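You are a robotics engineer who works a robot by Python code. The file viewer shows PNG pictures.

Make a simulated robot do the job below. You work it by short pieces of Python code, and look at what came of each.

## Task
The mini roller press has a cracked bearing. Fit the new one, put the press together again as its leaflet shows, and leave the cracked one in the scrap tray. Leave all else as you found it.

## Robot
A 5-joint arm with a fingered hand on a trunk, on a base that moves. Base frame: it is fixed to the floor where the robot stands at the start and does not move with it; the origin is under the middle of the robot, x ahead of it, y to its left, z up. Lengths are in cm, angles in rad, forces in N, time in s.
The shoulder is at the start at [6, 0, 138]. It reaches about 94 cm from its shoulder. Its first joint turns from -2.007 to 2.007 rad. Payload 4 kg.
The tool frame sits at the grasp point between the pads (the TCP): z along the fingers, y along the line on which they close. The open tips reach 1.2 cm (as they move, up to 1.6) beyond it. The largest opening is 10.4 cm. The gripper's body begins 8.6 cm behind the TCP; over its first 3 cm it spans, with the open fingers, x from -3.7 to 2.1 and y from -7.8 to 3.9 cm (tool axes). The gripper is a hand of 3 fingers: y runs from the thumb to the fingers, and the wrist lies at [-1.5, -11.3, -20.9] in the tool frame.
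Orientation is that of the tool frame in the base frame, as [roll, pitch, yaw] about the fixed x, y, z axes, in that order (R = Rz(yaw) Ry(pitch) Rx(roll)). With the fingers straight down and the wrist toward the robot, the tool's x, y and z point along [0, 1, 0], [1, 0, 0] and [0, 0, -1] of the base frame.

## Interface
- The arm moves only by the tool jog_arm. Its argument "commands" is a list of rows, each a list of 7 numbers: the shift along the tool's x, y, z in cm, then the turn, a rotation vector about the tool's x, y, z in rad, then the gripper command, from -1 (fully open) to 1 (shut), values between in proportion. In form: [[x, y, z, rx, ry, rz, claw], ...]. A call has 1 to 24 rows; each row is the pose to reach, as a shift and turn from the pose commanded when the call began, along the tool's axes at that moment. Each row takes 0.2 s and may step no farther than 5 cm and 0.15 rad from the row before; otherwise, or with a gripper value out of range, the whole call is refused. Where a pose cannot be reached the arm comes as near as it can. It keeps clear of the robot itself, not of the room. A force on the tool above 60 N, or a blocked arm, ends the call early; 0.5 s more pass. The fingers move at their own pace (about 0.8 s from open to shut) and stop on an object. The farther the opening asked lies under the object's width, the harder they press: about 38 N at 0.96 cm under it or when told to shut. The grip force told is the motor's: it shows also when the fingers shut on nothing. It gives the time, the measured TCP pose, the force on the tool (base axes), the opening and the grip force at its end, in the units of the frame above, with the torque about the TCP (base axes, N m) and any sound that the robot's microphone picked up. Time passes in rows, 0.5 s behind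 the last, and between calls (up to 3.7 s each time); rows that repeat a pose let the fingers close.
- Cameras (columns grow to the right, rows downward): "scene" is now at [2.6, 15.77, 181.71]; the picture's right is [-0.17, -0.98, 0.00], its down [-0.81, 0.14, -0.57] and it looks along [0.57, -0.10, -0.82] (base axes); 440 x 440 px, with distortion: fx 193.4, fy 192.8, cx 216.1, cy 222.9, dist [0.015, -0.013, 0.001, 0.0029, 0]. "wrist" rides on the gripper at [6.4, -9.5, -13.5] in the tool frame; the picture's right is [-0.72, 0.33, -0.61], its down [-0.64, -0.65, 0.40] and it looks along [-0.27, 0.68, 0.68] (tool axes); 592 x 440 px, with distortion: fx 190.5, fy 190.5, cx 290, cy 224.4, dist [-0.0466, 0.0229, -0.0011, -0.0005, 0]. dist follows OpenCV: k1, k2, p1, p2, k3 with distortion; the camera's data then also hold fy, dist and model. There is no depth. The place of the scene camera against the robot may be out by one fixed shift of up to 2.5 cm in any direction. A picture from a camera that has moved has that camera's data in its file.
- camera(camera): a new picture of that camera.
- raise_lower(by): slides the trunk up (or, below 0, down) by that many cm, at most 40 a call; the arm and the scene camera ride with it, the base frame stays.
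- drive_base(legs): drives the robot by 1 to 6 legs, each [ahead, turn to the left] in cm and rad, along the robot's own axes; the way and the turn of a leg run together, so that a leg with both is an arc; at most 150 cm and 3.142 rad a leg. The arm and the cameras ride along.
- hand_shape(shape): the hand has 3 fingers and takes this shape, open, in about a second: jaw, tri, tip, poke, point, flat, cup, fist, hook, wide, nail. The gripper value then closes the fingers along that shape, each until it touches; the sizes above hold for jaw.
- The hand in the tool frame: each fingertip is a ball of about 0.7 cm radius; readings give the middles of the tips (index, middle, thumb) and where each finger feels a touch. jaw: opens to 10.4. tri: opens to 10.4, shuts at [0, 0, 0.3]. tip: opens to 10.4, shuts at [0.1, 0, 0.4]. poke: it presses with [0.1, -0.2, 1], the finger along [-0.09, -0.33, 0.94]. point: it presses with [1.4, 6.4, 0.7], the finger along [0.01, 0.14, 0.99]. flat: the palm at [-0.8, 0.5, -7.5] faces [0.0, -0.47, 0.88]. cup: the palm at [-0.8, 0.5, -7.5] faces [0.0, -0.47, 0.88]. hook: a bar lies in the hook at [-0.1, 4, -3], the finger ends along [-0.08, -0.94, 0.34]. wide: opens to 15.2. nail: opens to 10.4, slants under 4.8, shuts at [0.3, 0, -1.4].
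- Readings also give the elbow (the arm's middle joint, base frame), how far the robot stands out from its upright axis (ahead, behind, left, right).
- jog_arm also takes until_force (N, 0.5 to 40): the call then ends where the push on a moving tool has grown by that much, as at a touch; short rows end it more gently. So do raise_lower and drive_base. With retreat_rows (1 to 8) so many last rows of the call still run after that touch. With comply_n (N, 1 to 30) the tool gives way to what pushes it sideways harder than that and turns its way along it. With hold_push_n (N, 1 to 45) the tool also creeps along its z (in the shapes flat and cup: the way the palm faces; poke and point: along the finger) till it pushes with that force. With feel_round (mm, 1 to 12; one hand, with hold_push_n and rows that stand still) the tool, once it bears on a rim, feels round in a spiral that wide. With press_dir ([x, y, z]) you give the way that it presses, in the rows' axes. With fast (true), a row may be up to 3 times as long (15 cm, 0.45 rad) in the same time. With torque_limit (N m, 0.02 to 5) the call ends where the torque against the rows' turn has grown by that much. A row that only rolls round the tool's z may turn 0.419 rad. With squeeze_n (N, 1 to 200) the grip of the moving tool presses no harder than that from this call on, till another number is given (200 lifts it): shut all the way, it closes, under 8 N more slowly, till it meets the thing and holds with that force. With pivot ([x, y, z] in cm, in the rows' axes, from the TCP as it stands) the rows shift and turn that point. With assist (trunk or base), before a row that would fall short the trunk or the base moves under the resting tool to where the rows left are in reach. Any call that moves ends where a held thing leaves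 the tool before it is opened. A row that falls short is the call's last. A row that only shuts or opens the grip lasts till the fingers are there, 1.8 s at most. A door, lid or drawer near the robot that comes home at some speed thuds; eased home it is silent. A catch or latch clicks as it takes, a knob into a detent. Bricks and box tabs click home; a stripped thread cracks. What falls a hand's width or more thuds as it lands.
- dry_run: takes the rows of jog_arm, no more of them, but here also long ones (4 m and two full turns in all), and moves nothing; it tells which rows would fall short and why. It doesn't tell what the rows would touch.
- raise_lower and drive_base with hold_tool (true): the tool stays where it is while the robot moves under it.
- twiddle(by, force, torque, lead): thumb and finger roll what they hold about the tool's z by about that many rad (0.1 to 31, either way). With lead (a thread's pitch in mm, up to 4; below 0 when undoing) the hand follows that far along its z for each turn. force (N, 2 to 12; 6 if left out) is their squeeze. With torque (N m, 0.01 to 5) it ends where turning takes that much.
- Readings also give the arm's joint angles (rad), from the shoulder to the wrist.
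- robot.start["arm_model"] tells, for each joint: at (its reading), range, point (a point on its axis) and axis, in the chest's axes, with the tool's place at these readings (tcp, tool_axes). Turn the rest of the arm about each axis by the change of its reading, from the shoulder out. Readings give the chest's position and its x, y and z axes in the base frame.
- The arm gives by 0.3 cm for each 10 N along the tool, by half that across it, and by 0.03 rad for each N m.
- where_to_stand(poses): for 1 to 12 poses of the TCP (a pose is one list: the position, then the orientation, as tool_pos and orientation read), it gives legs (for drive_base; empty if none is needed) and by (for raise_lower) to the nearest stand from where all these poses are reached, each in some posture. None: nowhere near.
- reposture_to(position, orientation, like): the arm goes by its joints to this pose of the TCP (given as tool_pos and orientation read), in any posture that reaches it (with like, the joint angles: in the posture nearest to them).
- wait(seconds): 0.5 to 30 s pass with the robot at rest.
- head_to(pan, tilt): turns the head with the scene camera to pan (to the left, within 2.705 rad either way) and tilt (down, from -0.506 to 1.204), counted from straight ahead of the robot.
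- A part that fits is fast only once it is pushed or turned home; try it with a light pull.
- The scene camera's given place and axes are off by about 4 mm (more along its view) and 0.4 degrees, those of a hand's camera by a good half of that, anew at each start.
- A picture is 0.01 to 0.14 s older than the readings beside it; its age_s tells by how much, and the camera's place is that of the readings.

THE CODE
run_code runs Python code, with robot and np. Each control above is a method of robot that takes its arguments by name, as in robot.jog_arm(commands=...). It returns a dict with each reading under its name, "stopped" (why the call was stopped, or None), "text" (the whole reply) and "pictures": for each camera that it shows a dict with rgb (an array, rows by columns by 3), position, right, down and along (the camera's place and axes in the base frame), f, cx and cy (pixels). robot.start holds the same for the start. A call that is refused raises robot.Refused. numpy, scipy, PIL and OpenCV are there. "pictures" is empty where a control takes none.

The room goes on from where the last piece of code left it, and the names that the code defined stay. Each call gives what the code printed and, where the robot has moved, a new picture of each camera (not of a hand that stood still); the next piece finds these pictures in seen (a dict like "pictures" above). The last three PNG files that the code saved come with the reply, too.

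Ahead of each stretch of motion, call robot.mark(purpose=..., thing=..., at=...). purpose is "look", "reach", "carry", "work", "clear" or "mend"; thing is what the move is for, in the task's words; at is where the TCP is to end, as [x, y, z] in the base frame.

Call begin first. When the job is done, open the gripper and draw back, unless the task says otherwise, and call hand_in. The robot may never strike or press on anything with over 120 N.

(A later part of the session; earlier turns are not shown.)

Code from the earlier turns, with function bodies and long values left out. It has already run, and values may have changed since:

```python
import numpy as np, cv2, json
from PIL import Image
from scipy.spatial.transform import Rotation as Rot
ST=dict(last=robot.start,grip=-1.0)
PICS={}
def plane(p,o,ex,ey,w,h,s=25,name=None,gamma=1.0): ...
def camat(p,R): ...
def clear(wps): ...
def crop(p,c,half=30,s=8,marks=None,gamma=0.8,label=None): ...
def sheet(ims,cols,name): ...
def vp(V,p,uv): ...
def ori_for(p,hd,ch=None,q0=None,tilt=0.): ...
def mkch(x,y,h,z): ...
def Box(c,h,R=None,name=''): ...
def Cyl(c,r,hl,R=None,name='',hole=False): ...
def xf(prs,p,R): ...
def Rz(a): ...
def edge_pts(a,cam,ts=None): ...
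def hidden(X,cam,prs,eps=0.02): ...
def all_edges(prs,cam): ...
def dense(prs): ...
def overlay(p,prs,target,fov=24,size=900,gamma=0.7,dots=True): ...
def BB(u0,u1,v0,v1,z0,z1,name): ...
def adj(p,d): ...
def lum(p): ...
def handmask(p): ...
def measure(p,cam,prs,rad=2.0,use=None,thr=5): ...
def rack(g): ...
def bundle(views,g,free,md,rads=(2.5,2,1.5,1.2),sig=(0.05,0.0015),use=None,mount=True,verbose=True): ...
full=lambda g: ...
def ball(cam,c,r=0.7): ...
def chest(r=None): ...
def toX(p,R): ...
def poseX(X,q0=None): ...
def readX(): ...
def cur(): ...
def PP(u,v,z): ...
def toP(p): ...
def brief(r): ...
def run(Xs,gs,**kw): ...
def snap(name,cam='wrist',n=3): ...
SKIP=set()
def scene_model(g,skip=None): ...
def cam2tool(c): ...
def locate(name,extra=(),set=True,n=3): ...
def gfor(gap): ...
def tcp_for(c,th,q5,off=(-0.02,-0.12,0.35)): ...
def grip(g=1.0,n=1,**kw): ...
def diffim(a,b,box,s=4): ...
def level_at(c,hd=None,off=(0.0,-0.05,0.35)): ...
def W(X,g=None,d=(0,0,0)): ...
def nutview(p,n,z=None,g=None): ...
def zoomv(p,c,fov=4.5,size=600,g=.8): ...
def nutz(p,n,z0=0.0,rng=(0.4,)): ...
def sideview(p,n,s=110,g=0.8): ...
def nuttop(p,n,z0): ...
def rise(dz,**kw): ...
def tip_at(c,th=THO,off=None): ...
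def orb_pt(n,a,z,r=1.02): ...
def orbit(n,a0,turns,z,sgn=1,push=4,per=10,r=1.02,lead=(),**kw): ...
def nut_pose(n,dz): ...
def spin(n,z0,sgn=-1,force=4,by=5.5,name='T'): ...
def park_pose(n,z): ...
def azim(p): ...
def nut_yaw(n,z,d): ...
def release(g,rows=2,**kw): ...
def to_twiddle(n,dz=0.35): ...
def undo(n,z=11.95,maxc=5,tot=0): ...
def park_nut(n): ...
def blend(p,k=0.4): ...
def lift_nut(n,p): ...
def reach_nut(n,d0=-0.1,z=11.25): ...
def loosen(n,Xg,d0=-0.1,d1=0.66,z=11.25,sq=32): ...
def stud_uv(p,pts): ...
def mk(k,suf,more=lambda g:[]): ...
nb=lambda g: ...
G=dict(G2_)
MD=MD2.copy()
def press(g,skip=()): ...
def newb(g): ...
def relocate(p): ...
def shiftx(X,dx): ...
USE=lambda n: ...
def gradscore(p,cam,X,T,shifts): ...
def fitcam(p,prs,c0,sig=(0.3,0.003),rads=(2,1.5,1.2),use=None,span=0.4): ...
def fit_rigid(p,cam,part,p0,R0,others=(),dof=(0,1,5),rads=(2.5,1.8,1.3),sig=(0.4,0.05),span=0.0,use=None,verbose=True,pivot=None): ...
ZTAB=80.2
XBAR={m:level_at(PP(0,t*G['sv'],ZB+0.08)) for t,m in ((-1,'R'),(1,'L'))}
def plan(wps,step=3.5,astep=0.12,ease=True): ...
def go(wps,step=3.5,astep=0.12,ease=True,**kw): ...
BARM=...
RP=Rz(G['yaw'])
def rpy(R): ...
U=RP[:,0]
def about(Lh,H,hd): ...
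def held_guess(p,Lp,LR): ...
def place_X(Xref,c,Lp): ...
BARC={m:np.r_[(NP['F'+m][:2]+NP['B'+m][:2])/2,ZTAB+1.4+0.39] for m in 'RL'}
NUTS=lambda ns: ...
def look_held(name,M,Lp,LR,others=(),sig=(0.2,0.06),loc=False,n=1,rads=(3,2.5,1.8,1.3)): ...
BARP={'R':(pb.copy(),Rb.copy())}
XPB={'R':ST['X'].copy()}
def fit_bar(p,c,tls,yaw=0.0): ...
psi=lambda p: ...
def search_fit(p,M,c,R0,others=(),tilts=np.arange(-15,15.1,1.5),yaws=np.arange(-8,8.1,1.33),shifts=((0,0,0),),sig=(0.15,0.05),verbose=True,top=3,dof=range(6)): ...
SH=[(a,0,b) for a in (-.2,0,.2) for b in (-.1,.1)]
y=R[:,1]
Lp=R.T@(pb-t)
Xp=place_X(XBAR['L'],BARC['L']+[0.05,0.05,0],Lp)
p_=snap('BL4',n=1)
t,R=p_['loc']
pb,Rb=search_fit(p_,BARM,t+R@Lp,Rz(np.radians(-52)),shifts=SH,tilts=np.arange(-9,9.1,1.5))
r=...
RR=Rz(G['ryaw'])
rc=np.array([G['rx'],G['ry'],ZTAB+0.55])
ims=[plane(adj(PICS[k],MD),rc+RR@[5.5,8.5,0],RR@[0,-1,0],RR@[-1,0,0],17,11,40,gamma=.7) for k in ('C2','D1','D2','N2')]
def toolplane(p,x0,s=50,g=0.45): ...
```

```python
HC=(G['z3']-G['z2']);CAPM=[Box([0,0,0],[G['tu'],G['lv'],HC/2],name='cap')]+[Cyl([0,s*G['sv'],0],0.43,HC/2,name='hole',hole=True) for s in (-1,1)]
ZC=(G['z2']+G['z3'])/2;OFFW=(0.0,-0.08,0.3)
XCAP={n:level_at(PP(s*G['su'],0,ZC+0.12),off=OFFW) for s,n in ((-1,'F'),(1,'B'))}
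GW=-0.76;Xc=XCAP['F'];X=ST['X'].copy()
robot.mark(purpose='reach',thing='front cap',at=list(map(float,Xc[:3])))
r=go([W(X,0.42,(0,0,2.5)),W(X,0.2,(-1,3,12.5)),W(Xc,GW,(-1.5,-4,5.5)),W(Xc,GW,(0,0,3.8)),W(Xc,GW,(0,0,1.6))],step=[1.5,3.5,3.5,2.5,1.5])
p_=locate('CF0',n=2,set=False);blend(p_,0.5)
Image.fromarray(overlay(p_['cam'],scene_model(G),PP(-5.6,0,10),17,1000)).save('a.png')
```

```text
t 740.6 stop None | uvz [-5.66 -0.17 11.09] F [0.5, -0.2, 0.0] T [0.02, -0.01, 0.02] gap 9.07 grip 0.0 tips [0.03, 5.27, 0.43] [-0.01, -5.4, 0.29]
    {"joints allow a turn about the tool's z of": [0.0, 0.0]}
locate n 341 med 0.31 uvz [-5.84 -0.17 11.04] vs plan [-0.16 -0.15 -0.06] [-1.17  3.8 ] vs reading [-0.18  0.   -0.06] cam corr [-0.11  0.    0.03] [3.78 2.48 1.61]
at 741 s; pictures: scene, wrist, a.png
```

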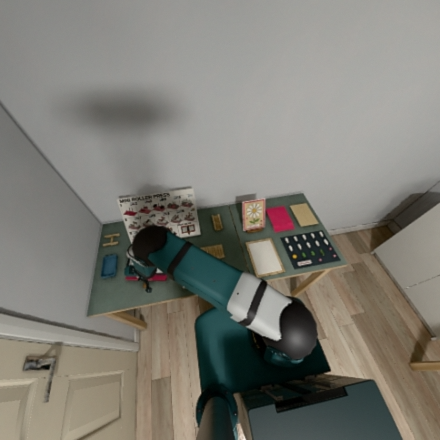

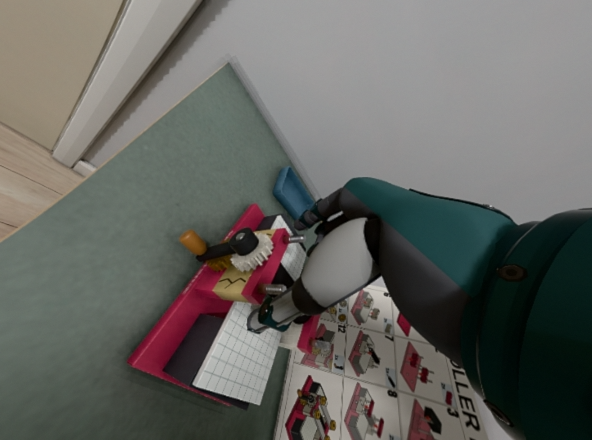

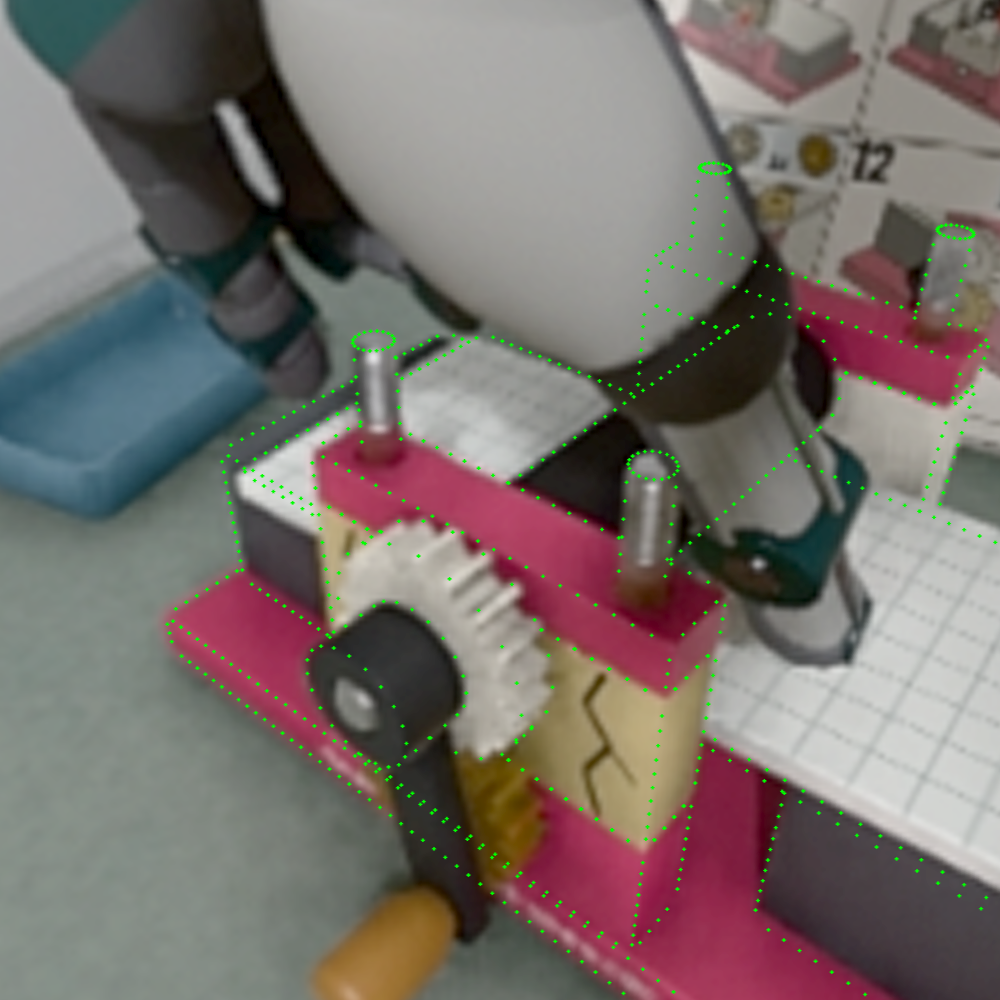

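```python
r=go([W(Xc,GW)],step=0.6)
r=grip(1.0,n=2,squeeze_n=7)
p_=locate('CF1',n=1,set=False)
robot.mark(purpose='carry',thing='front cap',at=[64.4,-36.9,81.7])
r=go([W(Xc,1,(0,0,4.2))],step=0.6,until_force=6)
SKIP.add('capF')
p_=locate('CF2',n=1,set=False);t,R=p_['loc']
pb,Rb=search_fit(p_,CAPM,t+R@[0,-0.08,0.42],RP,scene_model(G),shifts=[(a,b,0) for a in (-.2,0,.2) for b in (-.15,0,.15)],tilts=np.arange(-12,12.1,4),yaws=np.arange(-3,3.1,1.5));Lp,LR=R.T@(pb-t),R.T@Rb;print(Lp)
sheet([overlay(PICS['CF1']['cam'],scene_model(G,PICS['CF1']['skip']),PP(-5.6,0,10),15,750),overlay(p_['cam'],scene_model(G)+xf(CAPM,pb,Rb),PP(-5.6,0,11.5),15,750)],2,'a.png')
```

```text
t 741.9 stop None | uvz [-5.67  0.03  9.39] F [-0.3, 0.7, 1.7] T [0.01, -0.03, 0.01] gap 9.07 grip 0.1 tips [0.03, 5.27, 0.43] [-0.01, -5.4, 0.29]
    {'touch': [None, [-0.81, 2.75, -2.27], None], "joints allow a turn about the tool's z of": [0.0, 0.0]}
t 743.9 stop None | uvz [-5.7   0.    9.39] F [-0.5, 0.6, 0.8] T [0.02, -0.01, -0.02] gap 7.62 grip 7.2 tips [0.02, 4.48, 0.42] [0.02, -4.59, 0.34]
    {'mean force': [-0.12, -0.06, 0.65], 'touch': [[0.0, 4.02, 0.35], [-0.94, 2.7, -2.4], [0.02, -3.98, 0.27]], "joints allow a turn about the tool's z of": [0.0, 0.0]}
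locate n 288 med 0.31 uvz [-5.83  0.08  9.48] vs plan [-0.14  0.   -0.02] [0.58 5.88] vs reading [-0.13  0.08  0.09] cam corr [-0.17 -0.08 -0.02] [0.76 1.29 2.11]
t 747.0 stop None | uvz [-5.65  0.11 13.64] F [-0.5, 0.0, -0.6] T [0.03, 0.0, -0.02] gap 7.65 grip 7.2 tips [0.0, 4.42, 0.53] [0.02, -4.59, 0.34]
    {'touch': [[0.01, 3.98, 0.39], None, [0.04, -3.97, 0.32]], "joints allow a turn about the tool's z of": [0.0, 0.0]}
locate n 343 med 0.29 uvz [-5.75  0.07 13.61] vs plan [-0.05 -0.02 -0.08] [-0.88  4.06] vs reading [-0.1  -0.04 -0.03] cam corr [-0.16  0.1  -0.05] [4.41 0.25 1.84]
score 4.94 pos [68.02 -2.2  93.39] uvz [-5.46  0.03 13.21] rpy [ -0.03   0.68 -32.26] rel. press [-0.03  0.68  0.07]
[-0.12 -0.04  0.48]
at 747 s; pictures: scene, wrist, a.png
```

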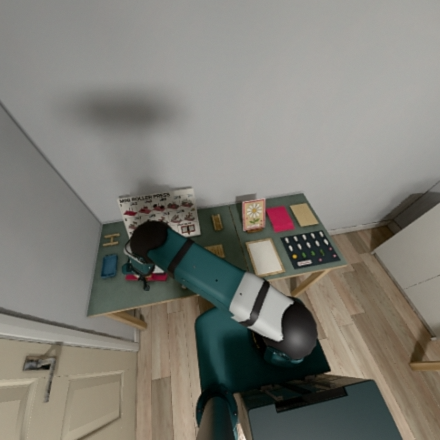

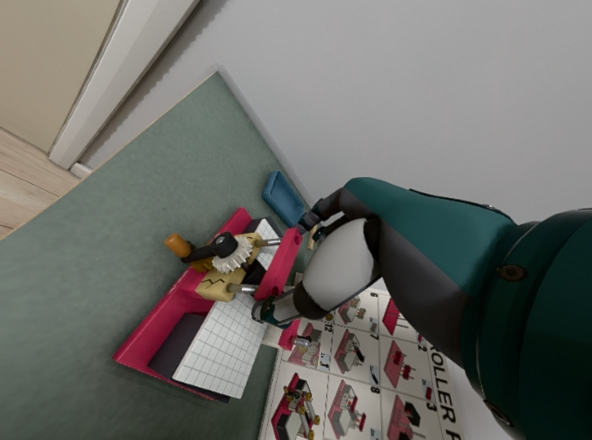

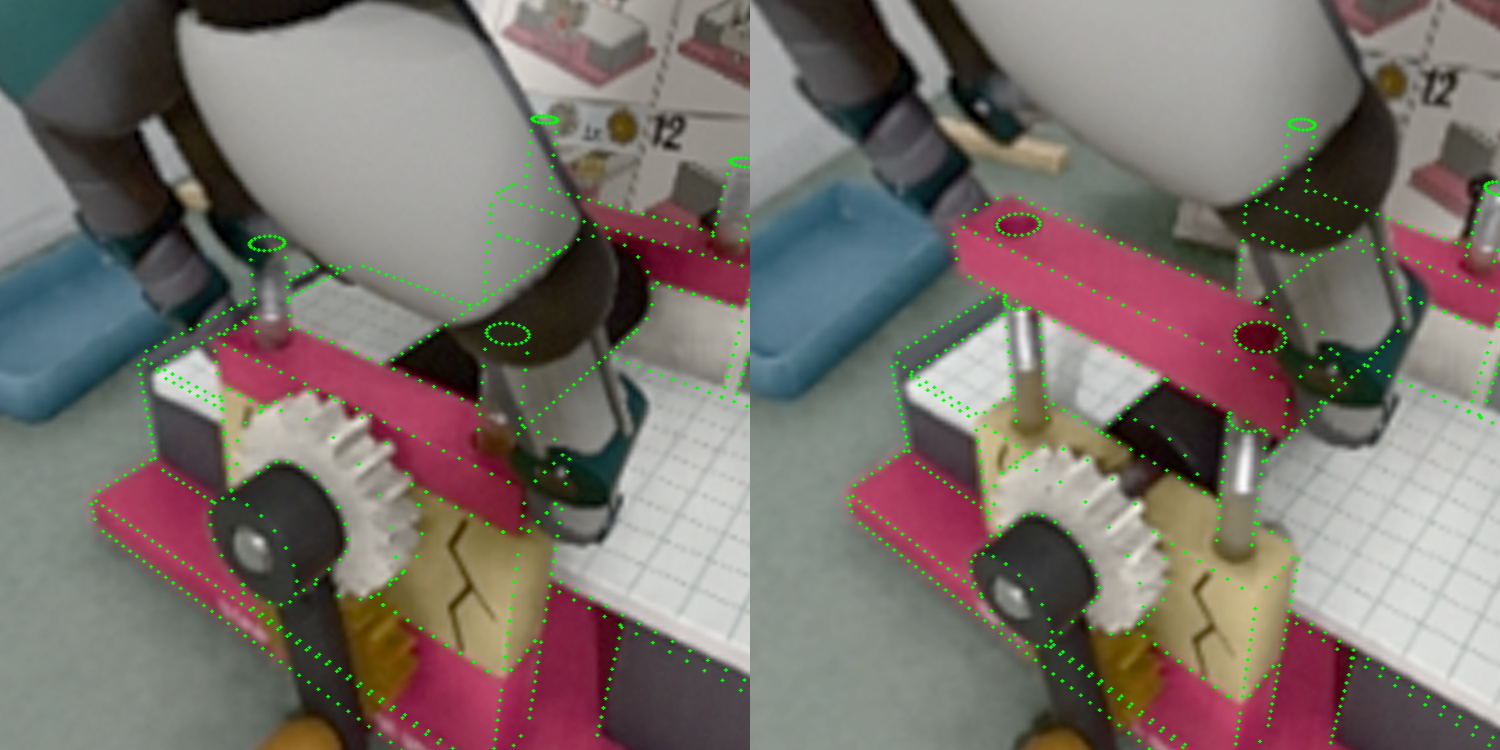

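```python
CAPC={'F':np.r_[(rc+RR@[0,3.47,0])[:2],80.78+HC/2],'B':np.r_[(rc+RR@[0,-3.47,0])[:2],80.78+HC/2]}
CAPP={};XPC={}
def park_cap(n,Lp):
    Xp=place_X(XCAP[n],CAPC[n],Lp);X=ST['X'].copy()
    r=go([W(X,1,(-0.3,-1.5,1.2)),W(X,1,(-1.5,-14,1.2)),W(Xp,1,(0.5,2,6)),W(Xp,1,(0,0,0.7))],step=[1.5,3.5,3.5,1.8])
    r=go([W(Xp,1,(0,0,-0.45))],step=0.25,ease=False,until_force=3)
    robot.mark(purpose='clear',thing=('front' if n=='F' else 'rear')+' cap',at=list(map(float,Xp[:3]+[0,0,3])))
    r=grip(GW);XPC[n]=ST['X'].copy()
    p=snap('CP'+n,n=1);p['cam']=adj(p,MD);p['loc']=cam2tool(p['cam']);t,R=p['loc'];y=R[:,1]
    CAPP[n]=search_fit(p,CAPM,t+R@Lp,Rz(np.arctan2(y[1],y[0])-np.pi/2),shifts=[(a,b,c) for a in (-.2,0,.2) for b in (-.2,0,.2) for c in (-.1,.1)],tilts=[0],yaws=np.arange(-4,4.1,1.33))
    return p
def reach_cap(n):
    Xc=XCAP[n];X=ST['X'].copy()
    robot.mark(purpose='reach',thing=('front' if n=='F' else 'rear')+' cap',at=list(map(float,Xc[:3])))
    r=go([W(X,GW,(0,0,2.5)),W(X,GW,(2,8,13)),W(Xc,GW,(-1.5,-5,5.5)),W(Xc,GW,(0,0,3.8)),W(Xc,GW,(0,0,1.6))],step=[1.5,3.5,3.5,2.5,1.5])
    p=locate('C0'+n,n=2,set=False);blend(p,0.5);return p
p1=park_cap('F',Lp)
p_=reach_cap('B')
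sheet([overlay(p1['cam'],xf(CAPM,*CAPP['F']),CAPC['F'],16,750),overlay(p_['cam'],scene_model(G),PP(5.6,0,10),16,750)],2,'a.png')
```

```text
t 750.7 stop None | uvz [  9.78 -31.19   2.2 ] F [0.0, -0.4, -0.9] T [-0.01, -0.04, 0.01] gap 7.62 grip 6.6 tips [-0.02, 4.55, 0.45] [0.02, -4.52, 0.36]
    {'touch': [[-0.03, 4.18, 0.46], None, [0.02, -3.87, 0.28]], "joints allow a turn about the tool's z of": [0.0, 0.0]}
t 752.0 stop stopped in row 4: the force on the tool changed by as much as was asked; the commanded pose now lies on the row's line, as far along as the tool got | uvz [  9.86 -31.01   1.73] F [-0.3, 0.2, 1.4] T [-0.01, -0.05, 0.0] gap 7.71 grip 6.9 tips [-0.02, 4.55, 0.45] [-0.16, -4.46, 0.22]
    {'touch': [[-0.01, 4.1, 0.48], None, [-0.12, -3.86, 0.36]], "joints allow a turn about the tool's z of": [0.0, 0.0], 'stopped in row 4': "the force on the tool changed by as much as was asked; the commanded pose now lies on the row's line, as far along as the tool got"}
t 753.1 stop None | uvz [  9.88 -31.01   1.7 ] F [0.5, 0.1, 0.0] T [-0.02, 0.02, -0.01] gap 9.18 grip 0.1 tips [0.03, 5.32, 0.41] [0.02, -5.47, 0.33]
    {'mean force': [0.22, -0.06, 0.37], "joints allow a turn about the tool's z of": [0.0, 0.0]}
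score 4.57 pos [ 64.7  -36.95  81.43] uvz [ 10.32 -31.11   1.25] rpy [  1.33  -0.31 -64.14] rel. press [  1.33  -0.31 -31.81]
t 757.0 stop None | uvz [ 5.71  0.18 11.29] F [-0.6, 0.1, -0.2] T [0.0, 0.0, -0.02] gap 9.19 grip 0.0 tips [0.03, 5.32, 0.41] [0.02, -5.47, 0.33]
    {"joints allow a turn about the tool's z of": [0.0, 0.0]}
locate n 407 med 0.34 uvz [ 5.55  0.2  11.18] vs plan [0.01 0.08 0.02] [1.37 3.93] vs reading [-0.16  0.01 -0.11] cam corr [-0.08 -0.15 -0.04] [1.6  0.09 2.29]
at 757 s; pictures: scene, wrist, a.png
```

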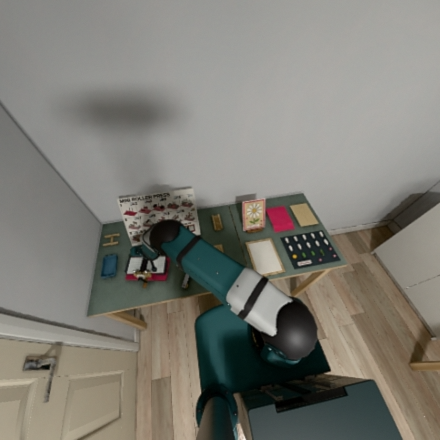

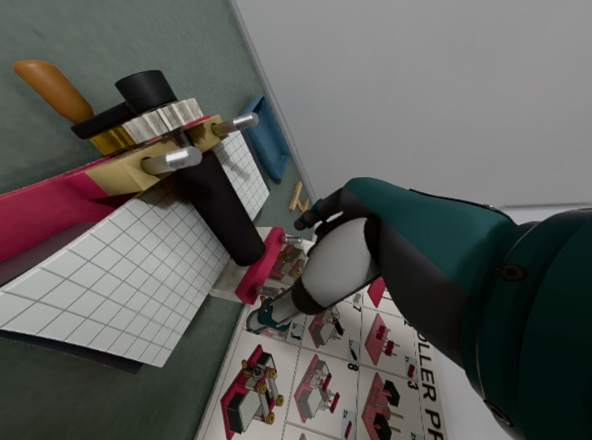

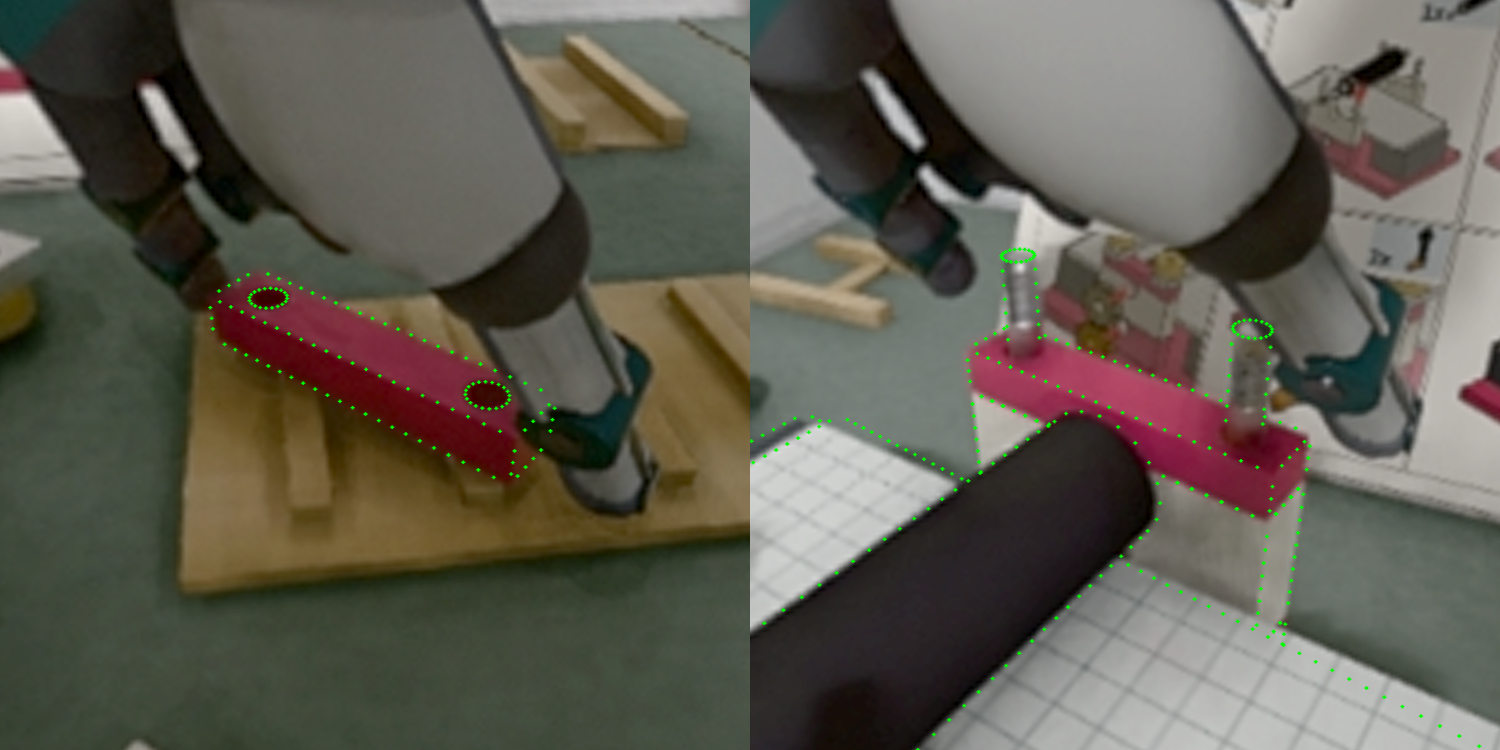

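```python
Xc=XCAP['B']+np.r_[U*0.08,0,0]
r=go([W(Xc,GW)],step=0.6)
r=grip(1.0,n=2,squeeze_n=7)
robot.mark(purpose='carry',thing='rear cap',at=list(map(float,CAPC['B'])))
r=go([W(Xc,1,(0,0,4.2))],step=0.6,until_force=6)
SKIP.add('capB')
p_=locate('CB2',n=2,set=False);t,R=p_['loc']
pb,Rb=search_fit(p_,CAPM,t+R@[0,-0.08,0.42],RP,scene_model(G),shifts=[(a,b,0) for a in (-.2,0,.2) for b in (-.15,0,.15)],tilts=np.arange(-12,12.1,4),yaws=np.arange(-3,3.1,1.5));Lp,LR=R.T@(pb-t),R.T@Rb;print(Lp)
ims=[overlay(p_['cam'],scene_model(G)+xf(CAPM,pb,Rb),PP(5.6,0,11.5),15,750)]
if not r['stopped'] and abs(rpy(Rb)[1])<8 and toP(pb)[2]>12.8:
    p1=park_cap('B',Lp);ims.append(overlay(p1['cam'],xf(CAPM,*CAPP['B']),CAPC['B'],16,750))
sheet(ims,2,'a.png')
```

```text
t 758.2 stop None | uvz [5.51 0.04 9.66] F [-0.2, -0.3, -1.0] T [0.05, 0.0, 0.02] gap 9.19 grip 0.0 tips [0.03, 5.32, 0.41] [0.02, -5.47, 0.33]
    {"joints allow a turn about the tool's z of": [0.0, 0.0]}
t 759.7 stop None | uvz [5.5  0.01 9.64] F [-0.4, -0.9, 0.2] T [0.0, -0.01, 0.04] gap 7.69 grip 6.8 tips [-0.03, 4.54, 0.43] [0.01, -4.5, 0.27]
    {'mean force': [-0.12, -0.48, 0.08], 'touch': [[0.0, 4.03, 0.34], None, [-0.05, -4.0, 0.28]], "joints allow a turn about the tool's z of": [0.0, 0.0]}
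t 762.3 stop None | uvz [ 5.5   0.11 13.65] F [-0.3, 0.9, -0.7] T [0.0, 0.03, -0.02] gap 7.67 grip 7.4 tips [-0.02, 4.35, 0.52] [-0.09, -4.61, 0.38]
    {'touch': [[-0.03, 3.97, 0.38], None, [0.05, -3.97, 0.28]], "joints allow a turn about the tool's z of": [0.0, 0.0]}
locate n 396 med 0.39 uvz [ 5.37  0.11 13.44] vs plan [-0.14  0.03 -0.23] [5.62 0.02] vs reading [-0.13  0.   -0.21] cam corr [-0.1  -0.16  0.08] [-2.21 -5.98 -3.  ]
score 4.88 pos [77.37 -8.08 93.23] uvz [ 5.59  0.06 13.05] rpy [ -0.75   2.52 -32.5 ] rel. press [-0.75  2.52 -0.18]
[ 0.02 -0.05  0.45]
t 766.3 stop None | uvz [ 11.73 -37.86   2.07] F [-0.2, -0.1, -0.1] T [-0.01, 0.04, -0.04] gap 7.89 grip 7.5 tips [0.0, 4.59, 0.54] [-0.13, -4.51, 0.34]
    {'touch': [[-0.01, 4.09, 0.29], None, [-0.06, -3.91, 0.32]], "joints allow a turn about the tool's z of": [0.0, 0.0]}
t 767.8 stop stopped in row 5: the force on the tool changed by as much as was asked; the commanded pose now lies on the row's line, as far along as the tool got | uvz [ 11.52 -37.88   1.72] F [-0.2, 0.7, 1.8] T [-0.01, 0.07, 0.0] gap 7.63 grip 6.7 tips [0.05, 4.59, 0.37] [-0.01, -4.52, 0.29]
    {'touch': [[0.05, 4.08, 0.44], None, [0.04, -3.85, 0.27]], "joints allow a turn about the tool's z of": [0.0, 0.0], 'stopped in row 5': "the force on the tool changed by as much as was asked; the commanded pose now lies on the row's line, as far along as the tool got"}
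t 769.0 stop None | uvz [ 11.52 -37.88   1.69] F [0.6, -1.0, -1.0] T [-0.03, 0.03, -0.02] gap 9.01 grip 0.0 tips [0.04, 5.28, 0.44] [-0.11, -5.32, 0.23]
    {'mean force': [0.09, 0.28, 0.77], "joints allow a turn about the tool's z of": [0.0, 0.0]}
score 4.47 pos [ 62.36 -43.46  81.43] uvz [ 11.82 -37.87   1.25] rpy [  0.6   -0.1  -64.11] rel. press [  0.6   -0.1  -31.78]
at 769 s; pictures: scene, wrist, a.png
```

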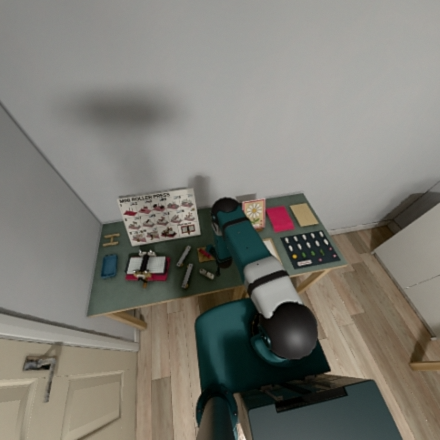

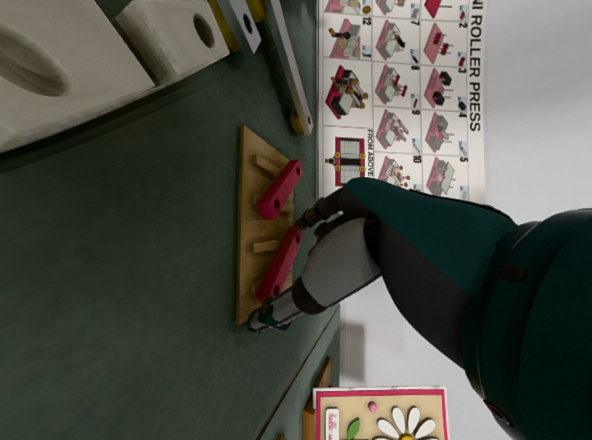

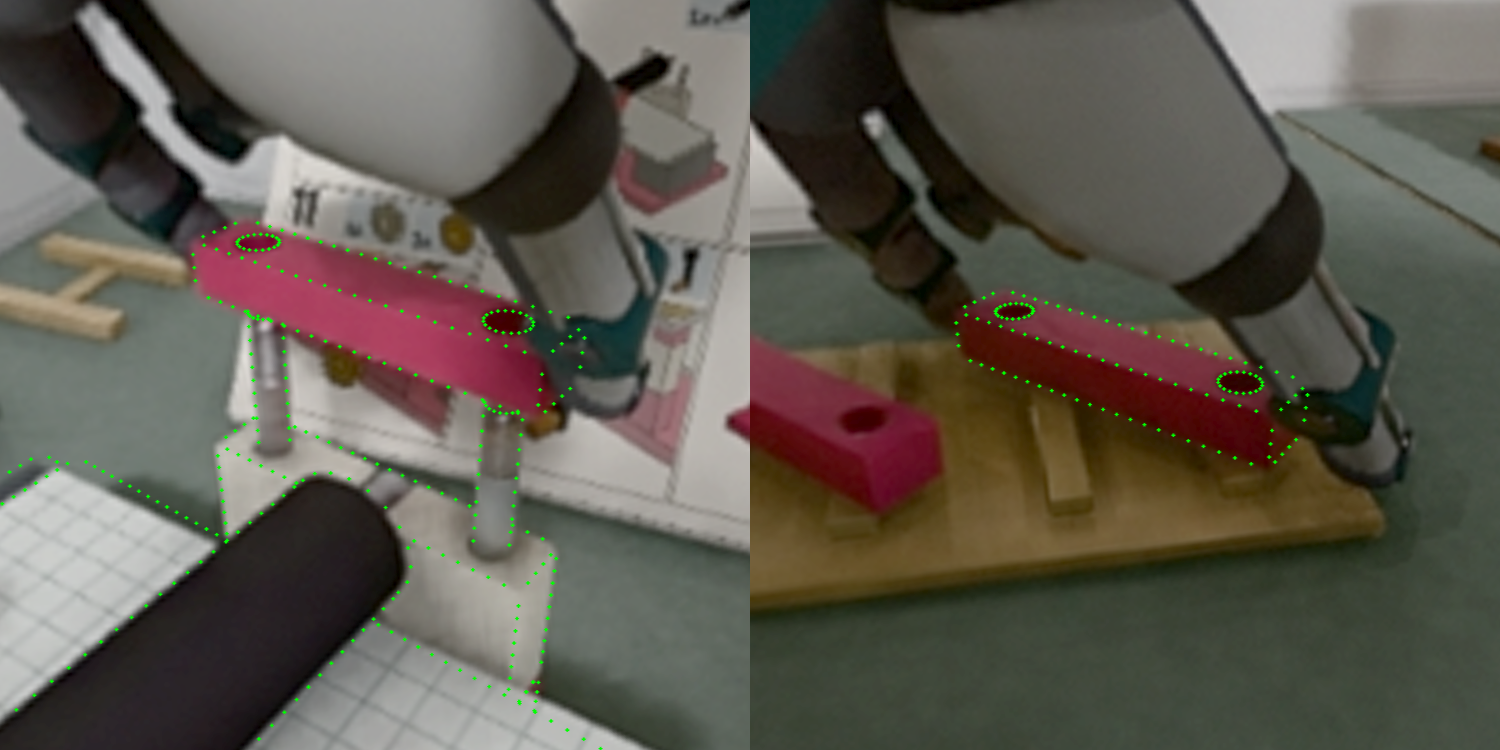

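```python
BEDM=[Box([0,0,0],[4.44,9.6,0.15],name='bed')]
def fit_bed(p,g0=(0,-0.7,0),others=None):
    o=scene_model(G,p['skip']|{'bed'}) if others is None else others
    return search_fit(p,BEDM,PP(g0[0],g0[1],5.9),RP,o,tilts=[0],yaws=np.arange(-4,4.1,1),shifts=[(a,b,c) for a in (-.3,-.15,0,.15,.3) for b in np.arange(-.8,.81,.2) for c in (-.1,0,.1,.2)],sig=(0.3,0.03))
ims=[]
for k in ('CF2','CB2','BR2'):
    p=PICS[k];b=fit_bed(p);ims.append(overlay(p['cam'],scene_model(G,p['skip']|{'bed'})+xf(BEDM,*b),PP(0,-2,6),24,750))
ims.append(overlay(PICS['C0B']['cam'],scene_model(G),PP(-7,0,6),14,750))
sheet(ims,2,'a.png')
```

```text
score 7.02 pos [72.19 -5.49 86.22] uvz [-0.17 -0.52  6.04] rpy [ -0.55  -0.14 -28.66] rel. press [-0.55 -0.14  3.67]
score 7.97 pos [72.29 -5.58 86.09] uvz [-0.04 -0.54  5.91] rpy [ -0.58  -0.11 -28.75] rel. press [-0.58 -0.11  3.58]
score 7.52 pos [72.27 -5.52 86.17] uvz [-0.09 -0.51  5.99] rpy [  0.03  -0.2  -28.53] rel. press [ 0.03 -0.2   3.79]
at 769 s; pictures: a.png
```

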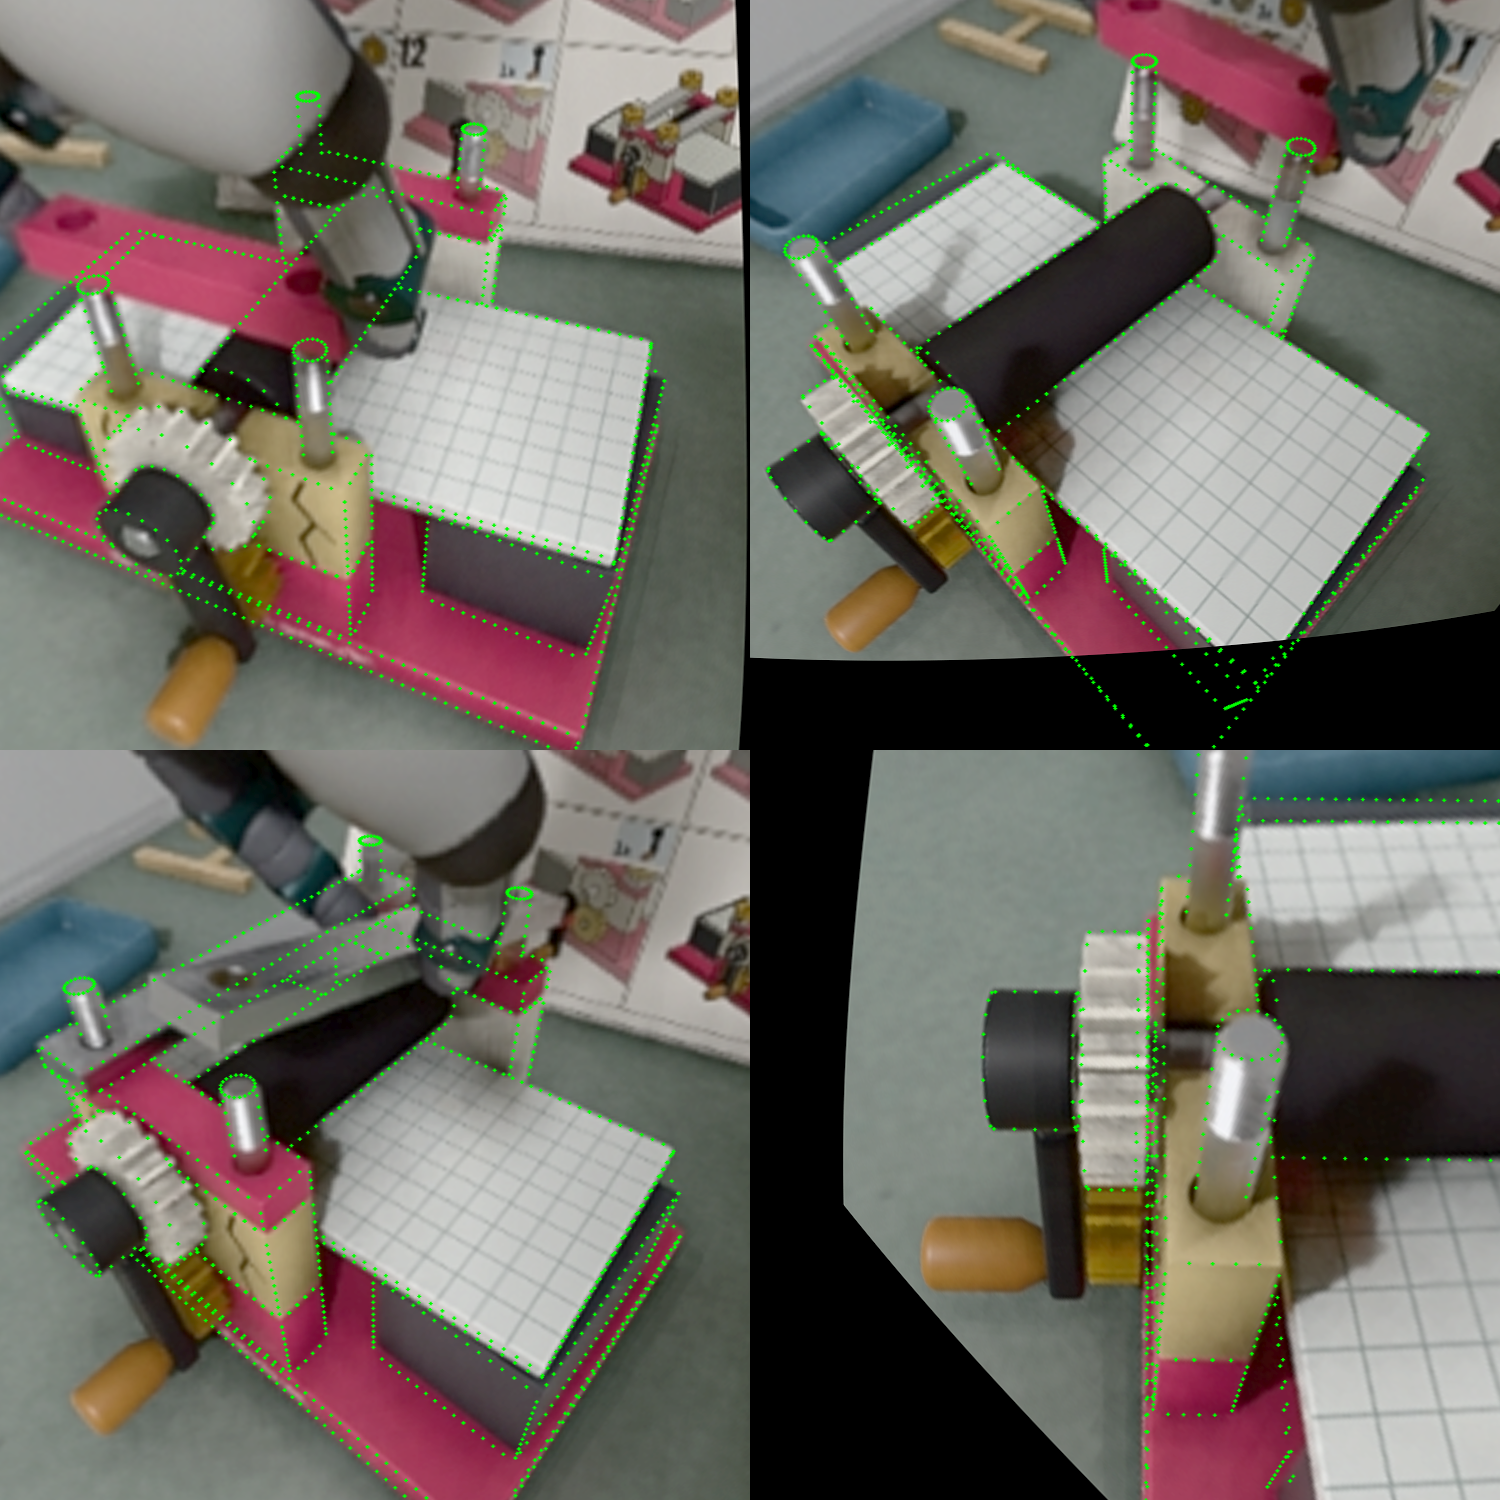

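```python
XROL=level_at(PP(-0.3,0,G['zr']),off=(-0.12,-0.05,0.35))
def at_ori(Xref,c,off): return place_X(Xref,c,np.array(off,float))
Xd=at_ori(XROL,PP(2.0,7.3,6.13+0.8),(0,-0.05,0.35));X=ST['X'].copy()
robot.mark(purpose='mend',thing='bed of the press (straighten)',at=list(map(float,Xd[:3])))
r=go([W(X,GW,(0,0,2.5)),W(X,0,(2,8,14)),W(Xd,0.7,(-4,-9,9)),W(Xd,0.85,(0,0,7.5)),W(Xd,0.85,(0,0,0.8))],step=[1.5,3.5,3.5,3,1.8])
p_=locate('BD0',n=1,set=False);blend(p_,0.5)
b=fit_bed(p_,(-0.1,-0.5))
Image.fromarray(overlay(p_['cam'],scene_model(G,SKIP|{'bed'})+xf(BEDM,*b),PP(0,3,7),22,900)).save('a.png')
```

```text
t 774.2 stop None | uvz [1.77 7.23 8.03] F [0.3, -0.3, 0.6] T [0.02, 0.0, 0.0] gap 0.81 grip 0.0 tips [0.1, 1.05, 0.36] [0.0, -1.22, 0.34]
    {"joints allow a turn about the tool's z of": [0.0, 0.0]}
locate n 285 med 0.38 uvz [1.6  7.21 8.  ] vs plan [-0.22 -0.09 -0.04] [1.69 5.41] vs reading [-0.18 -0.02 -0.03] cam corr [-0.05 -0.07 -0.01] [ 1.6  -1.2   2.49]
score 6.33 pos [72.11 -5.75 86.24] uvz [-0.1  -0.78  6.06] rpy [  0.31   0.19 -28.47] rel. press [0.31 0.19 3.85]
at 774 s; pictures: scene, wrist, a.png
```

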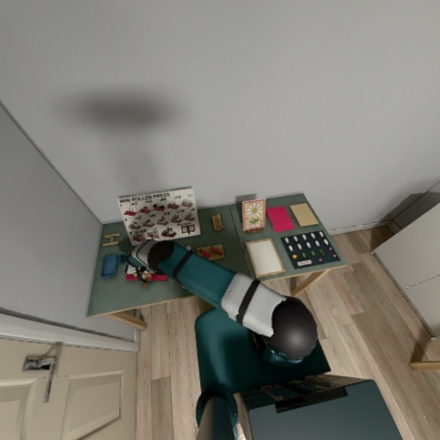

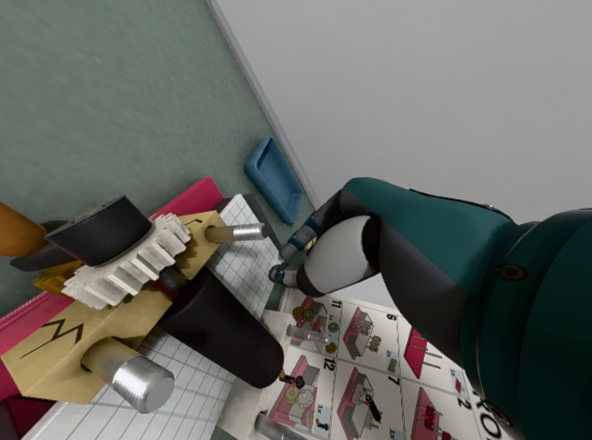

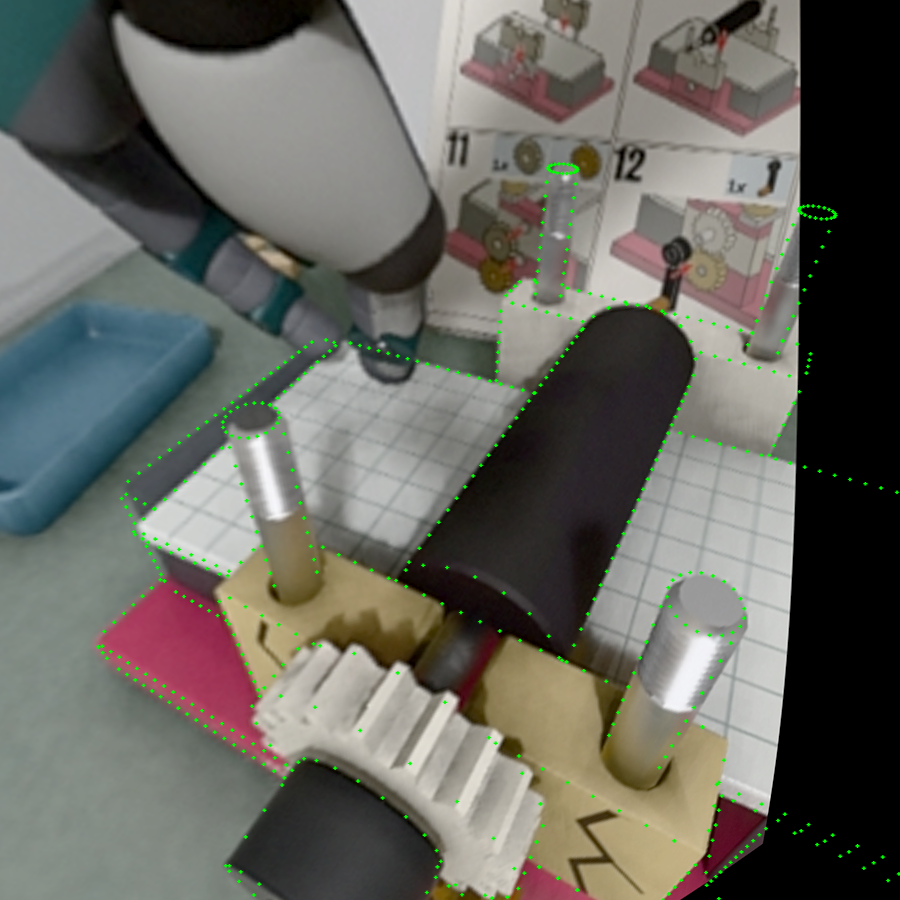

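```python
from PIL import Image
p=snap('c0');s=snap('s0','scene')
Image.fromarray(p['rgb']).resize((1184,880),Image.LANCZOS).save('w.png')
Image.fromarray(s['rgb']).resize((1100,1100),Image.LANCZOS).save('s.png')
```

```text
at 774 s; pictures: w.png, s.png
```

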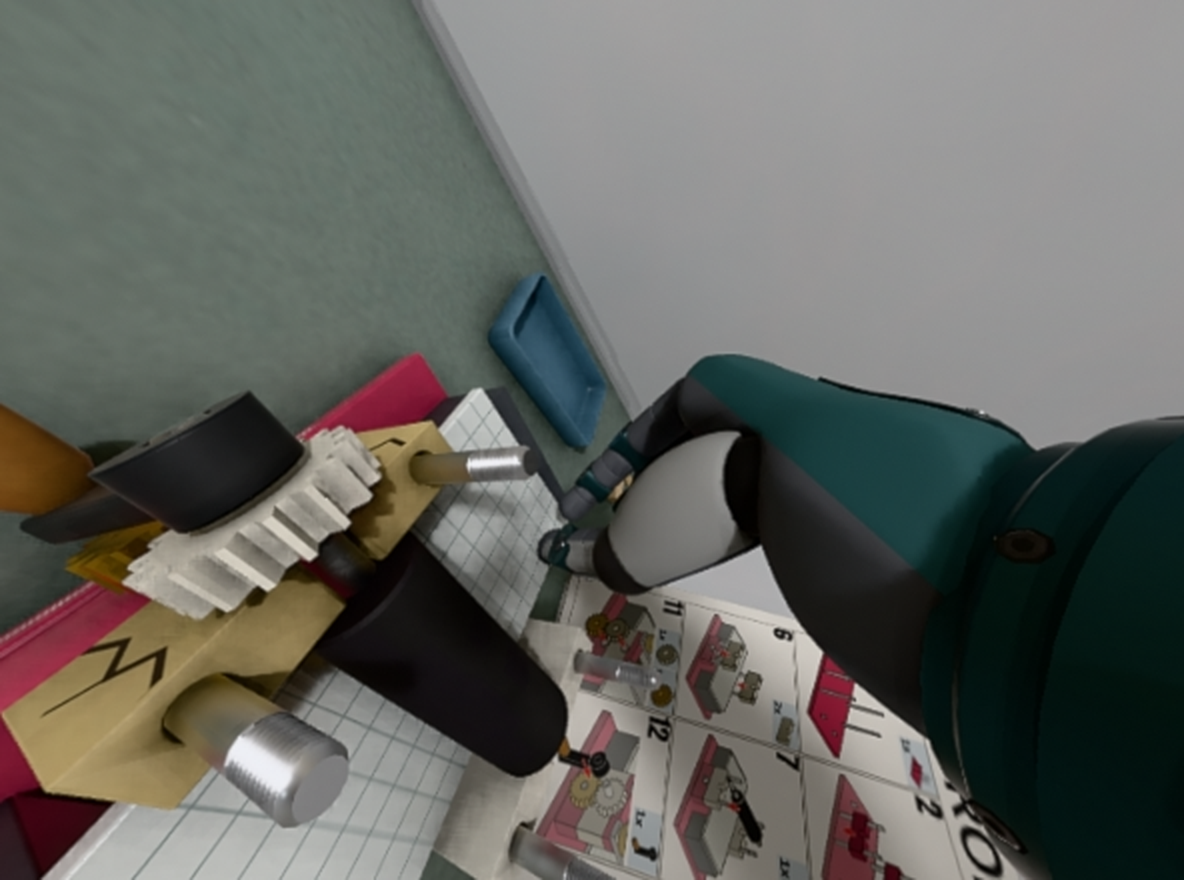

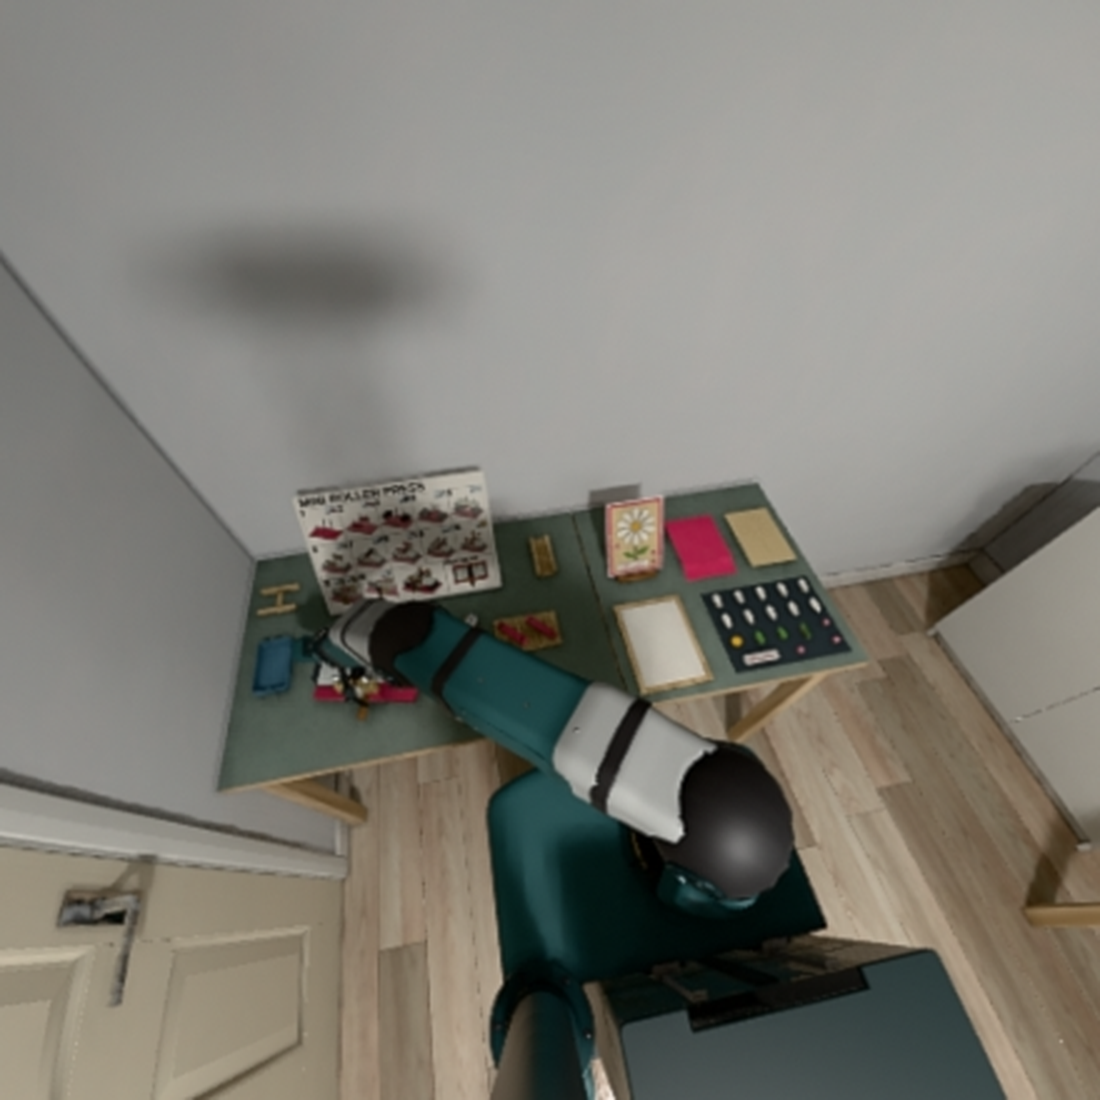

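```python
t,R=poseX(ST['X'])
cam=t+R@np.array([6.4,-9.5,-13.5]);print('cam uvz',toP(cam))
print('tool axes in press',RP.T@R)
for k,tp in enumerate(ST['last']['fingertips']): print(toP(t+R@np.array(tp)))
print(ST['last']['text'])
pp=locate('c0',set=False)
try:
    print(fit_bed(pp))
except Exception as e: print(e)
```

```text
cam uvz [-9.81 -2.48 17.3 ]
tool axes in press [[-0.9  -0.02  0.44]
 [-0.02  1.    0.01]
 [-0.44 -0.   -0.9 ]]
[1.75 8.31 7.65]
[ 0.5   6.91 12.65]
[1.88 6.04 7.72]
clock: 774.2
tool_pos: [77.98, 0.02, 88.21]
orientation: [-3.139, 0.458, 2.599]
contact_force: [0.3, -0.3, 0.6]
wrist_torque: [0.02, 0.0, 0.0]
finger_gap: 0.81
finger_force: 0.0
shape: tip
fingertips: [[0.1, 1.05, 0.36], [-0.96, -0.32, -4.69], [0.0, -1.22, 0.34]]
joint angles: [-0.857, 1.566, 0.0, 0.958, 0.0, -0.154, -0.689]
elbow: [44.6, -16.67, 134.3]
joints allow a turn about the tool's z of: [0.0, 0.0]
trunk travel left (down, up): [-89.3, 9.7]
robot x, y, heading: [9.26, -30.84, -0.364]
stands out: [55.3, 28.6, 58.1, 32.6]
chest position: [9.08, -30.77, 137.97]
chest axes: [[0.9357, -0.3527, 0.0], [0.3527, 0.9357, -0.0003], [0.0001, 0.0003, 1.0]]
head pan, tilt: [-0.175, 0.958]
locate n 290 med 0.38 uvz [1.6  7.21 8.  ] vs plan [-0.11 -0.04 -0.02] [0.86 2.79] vs reading [-0.18 -0.02 -0.03] cam corr [-0.05 -0.07 -0.01] [ 1.55 -1.22  2.57]
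score 6.36 pos [72.11 -5.62 86.23] uvz [-0.17 -0.67  6.05] rpy [ -0.36  -0.65 -29.41] rel. press [-0.36 -0.65  2.92]
(array([72.11, -5.62, 86.23]), array([[ 0.87,  0.49, -0.01],
       [-0.49,  0.87,  0.01],
       [ 0.01, -0.01,  1.  ]]))
at 774 s; pictures: none, as the robot has not moved
```

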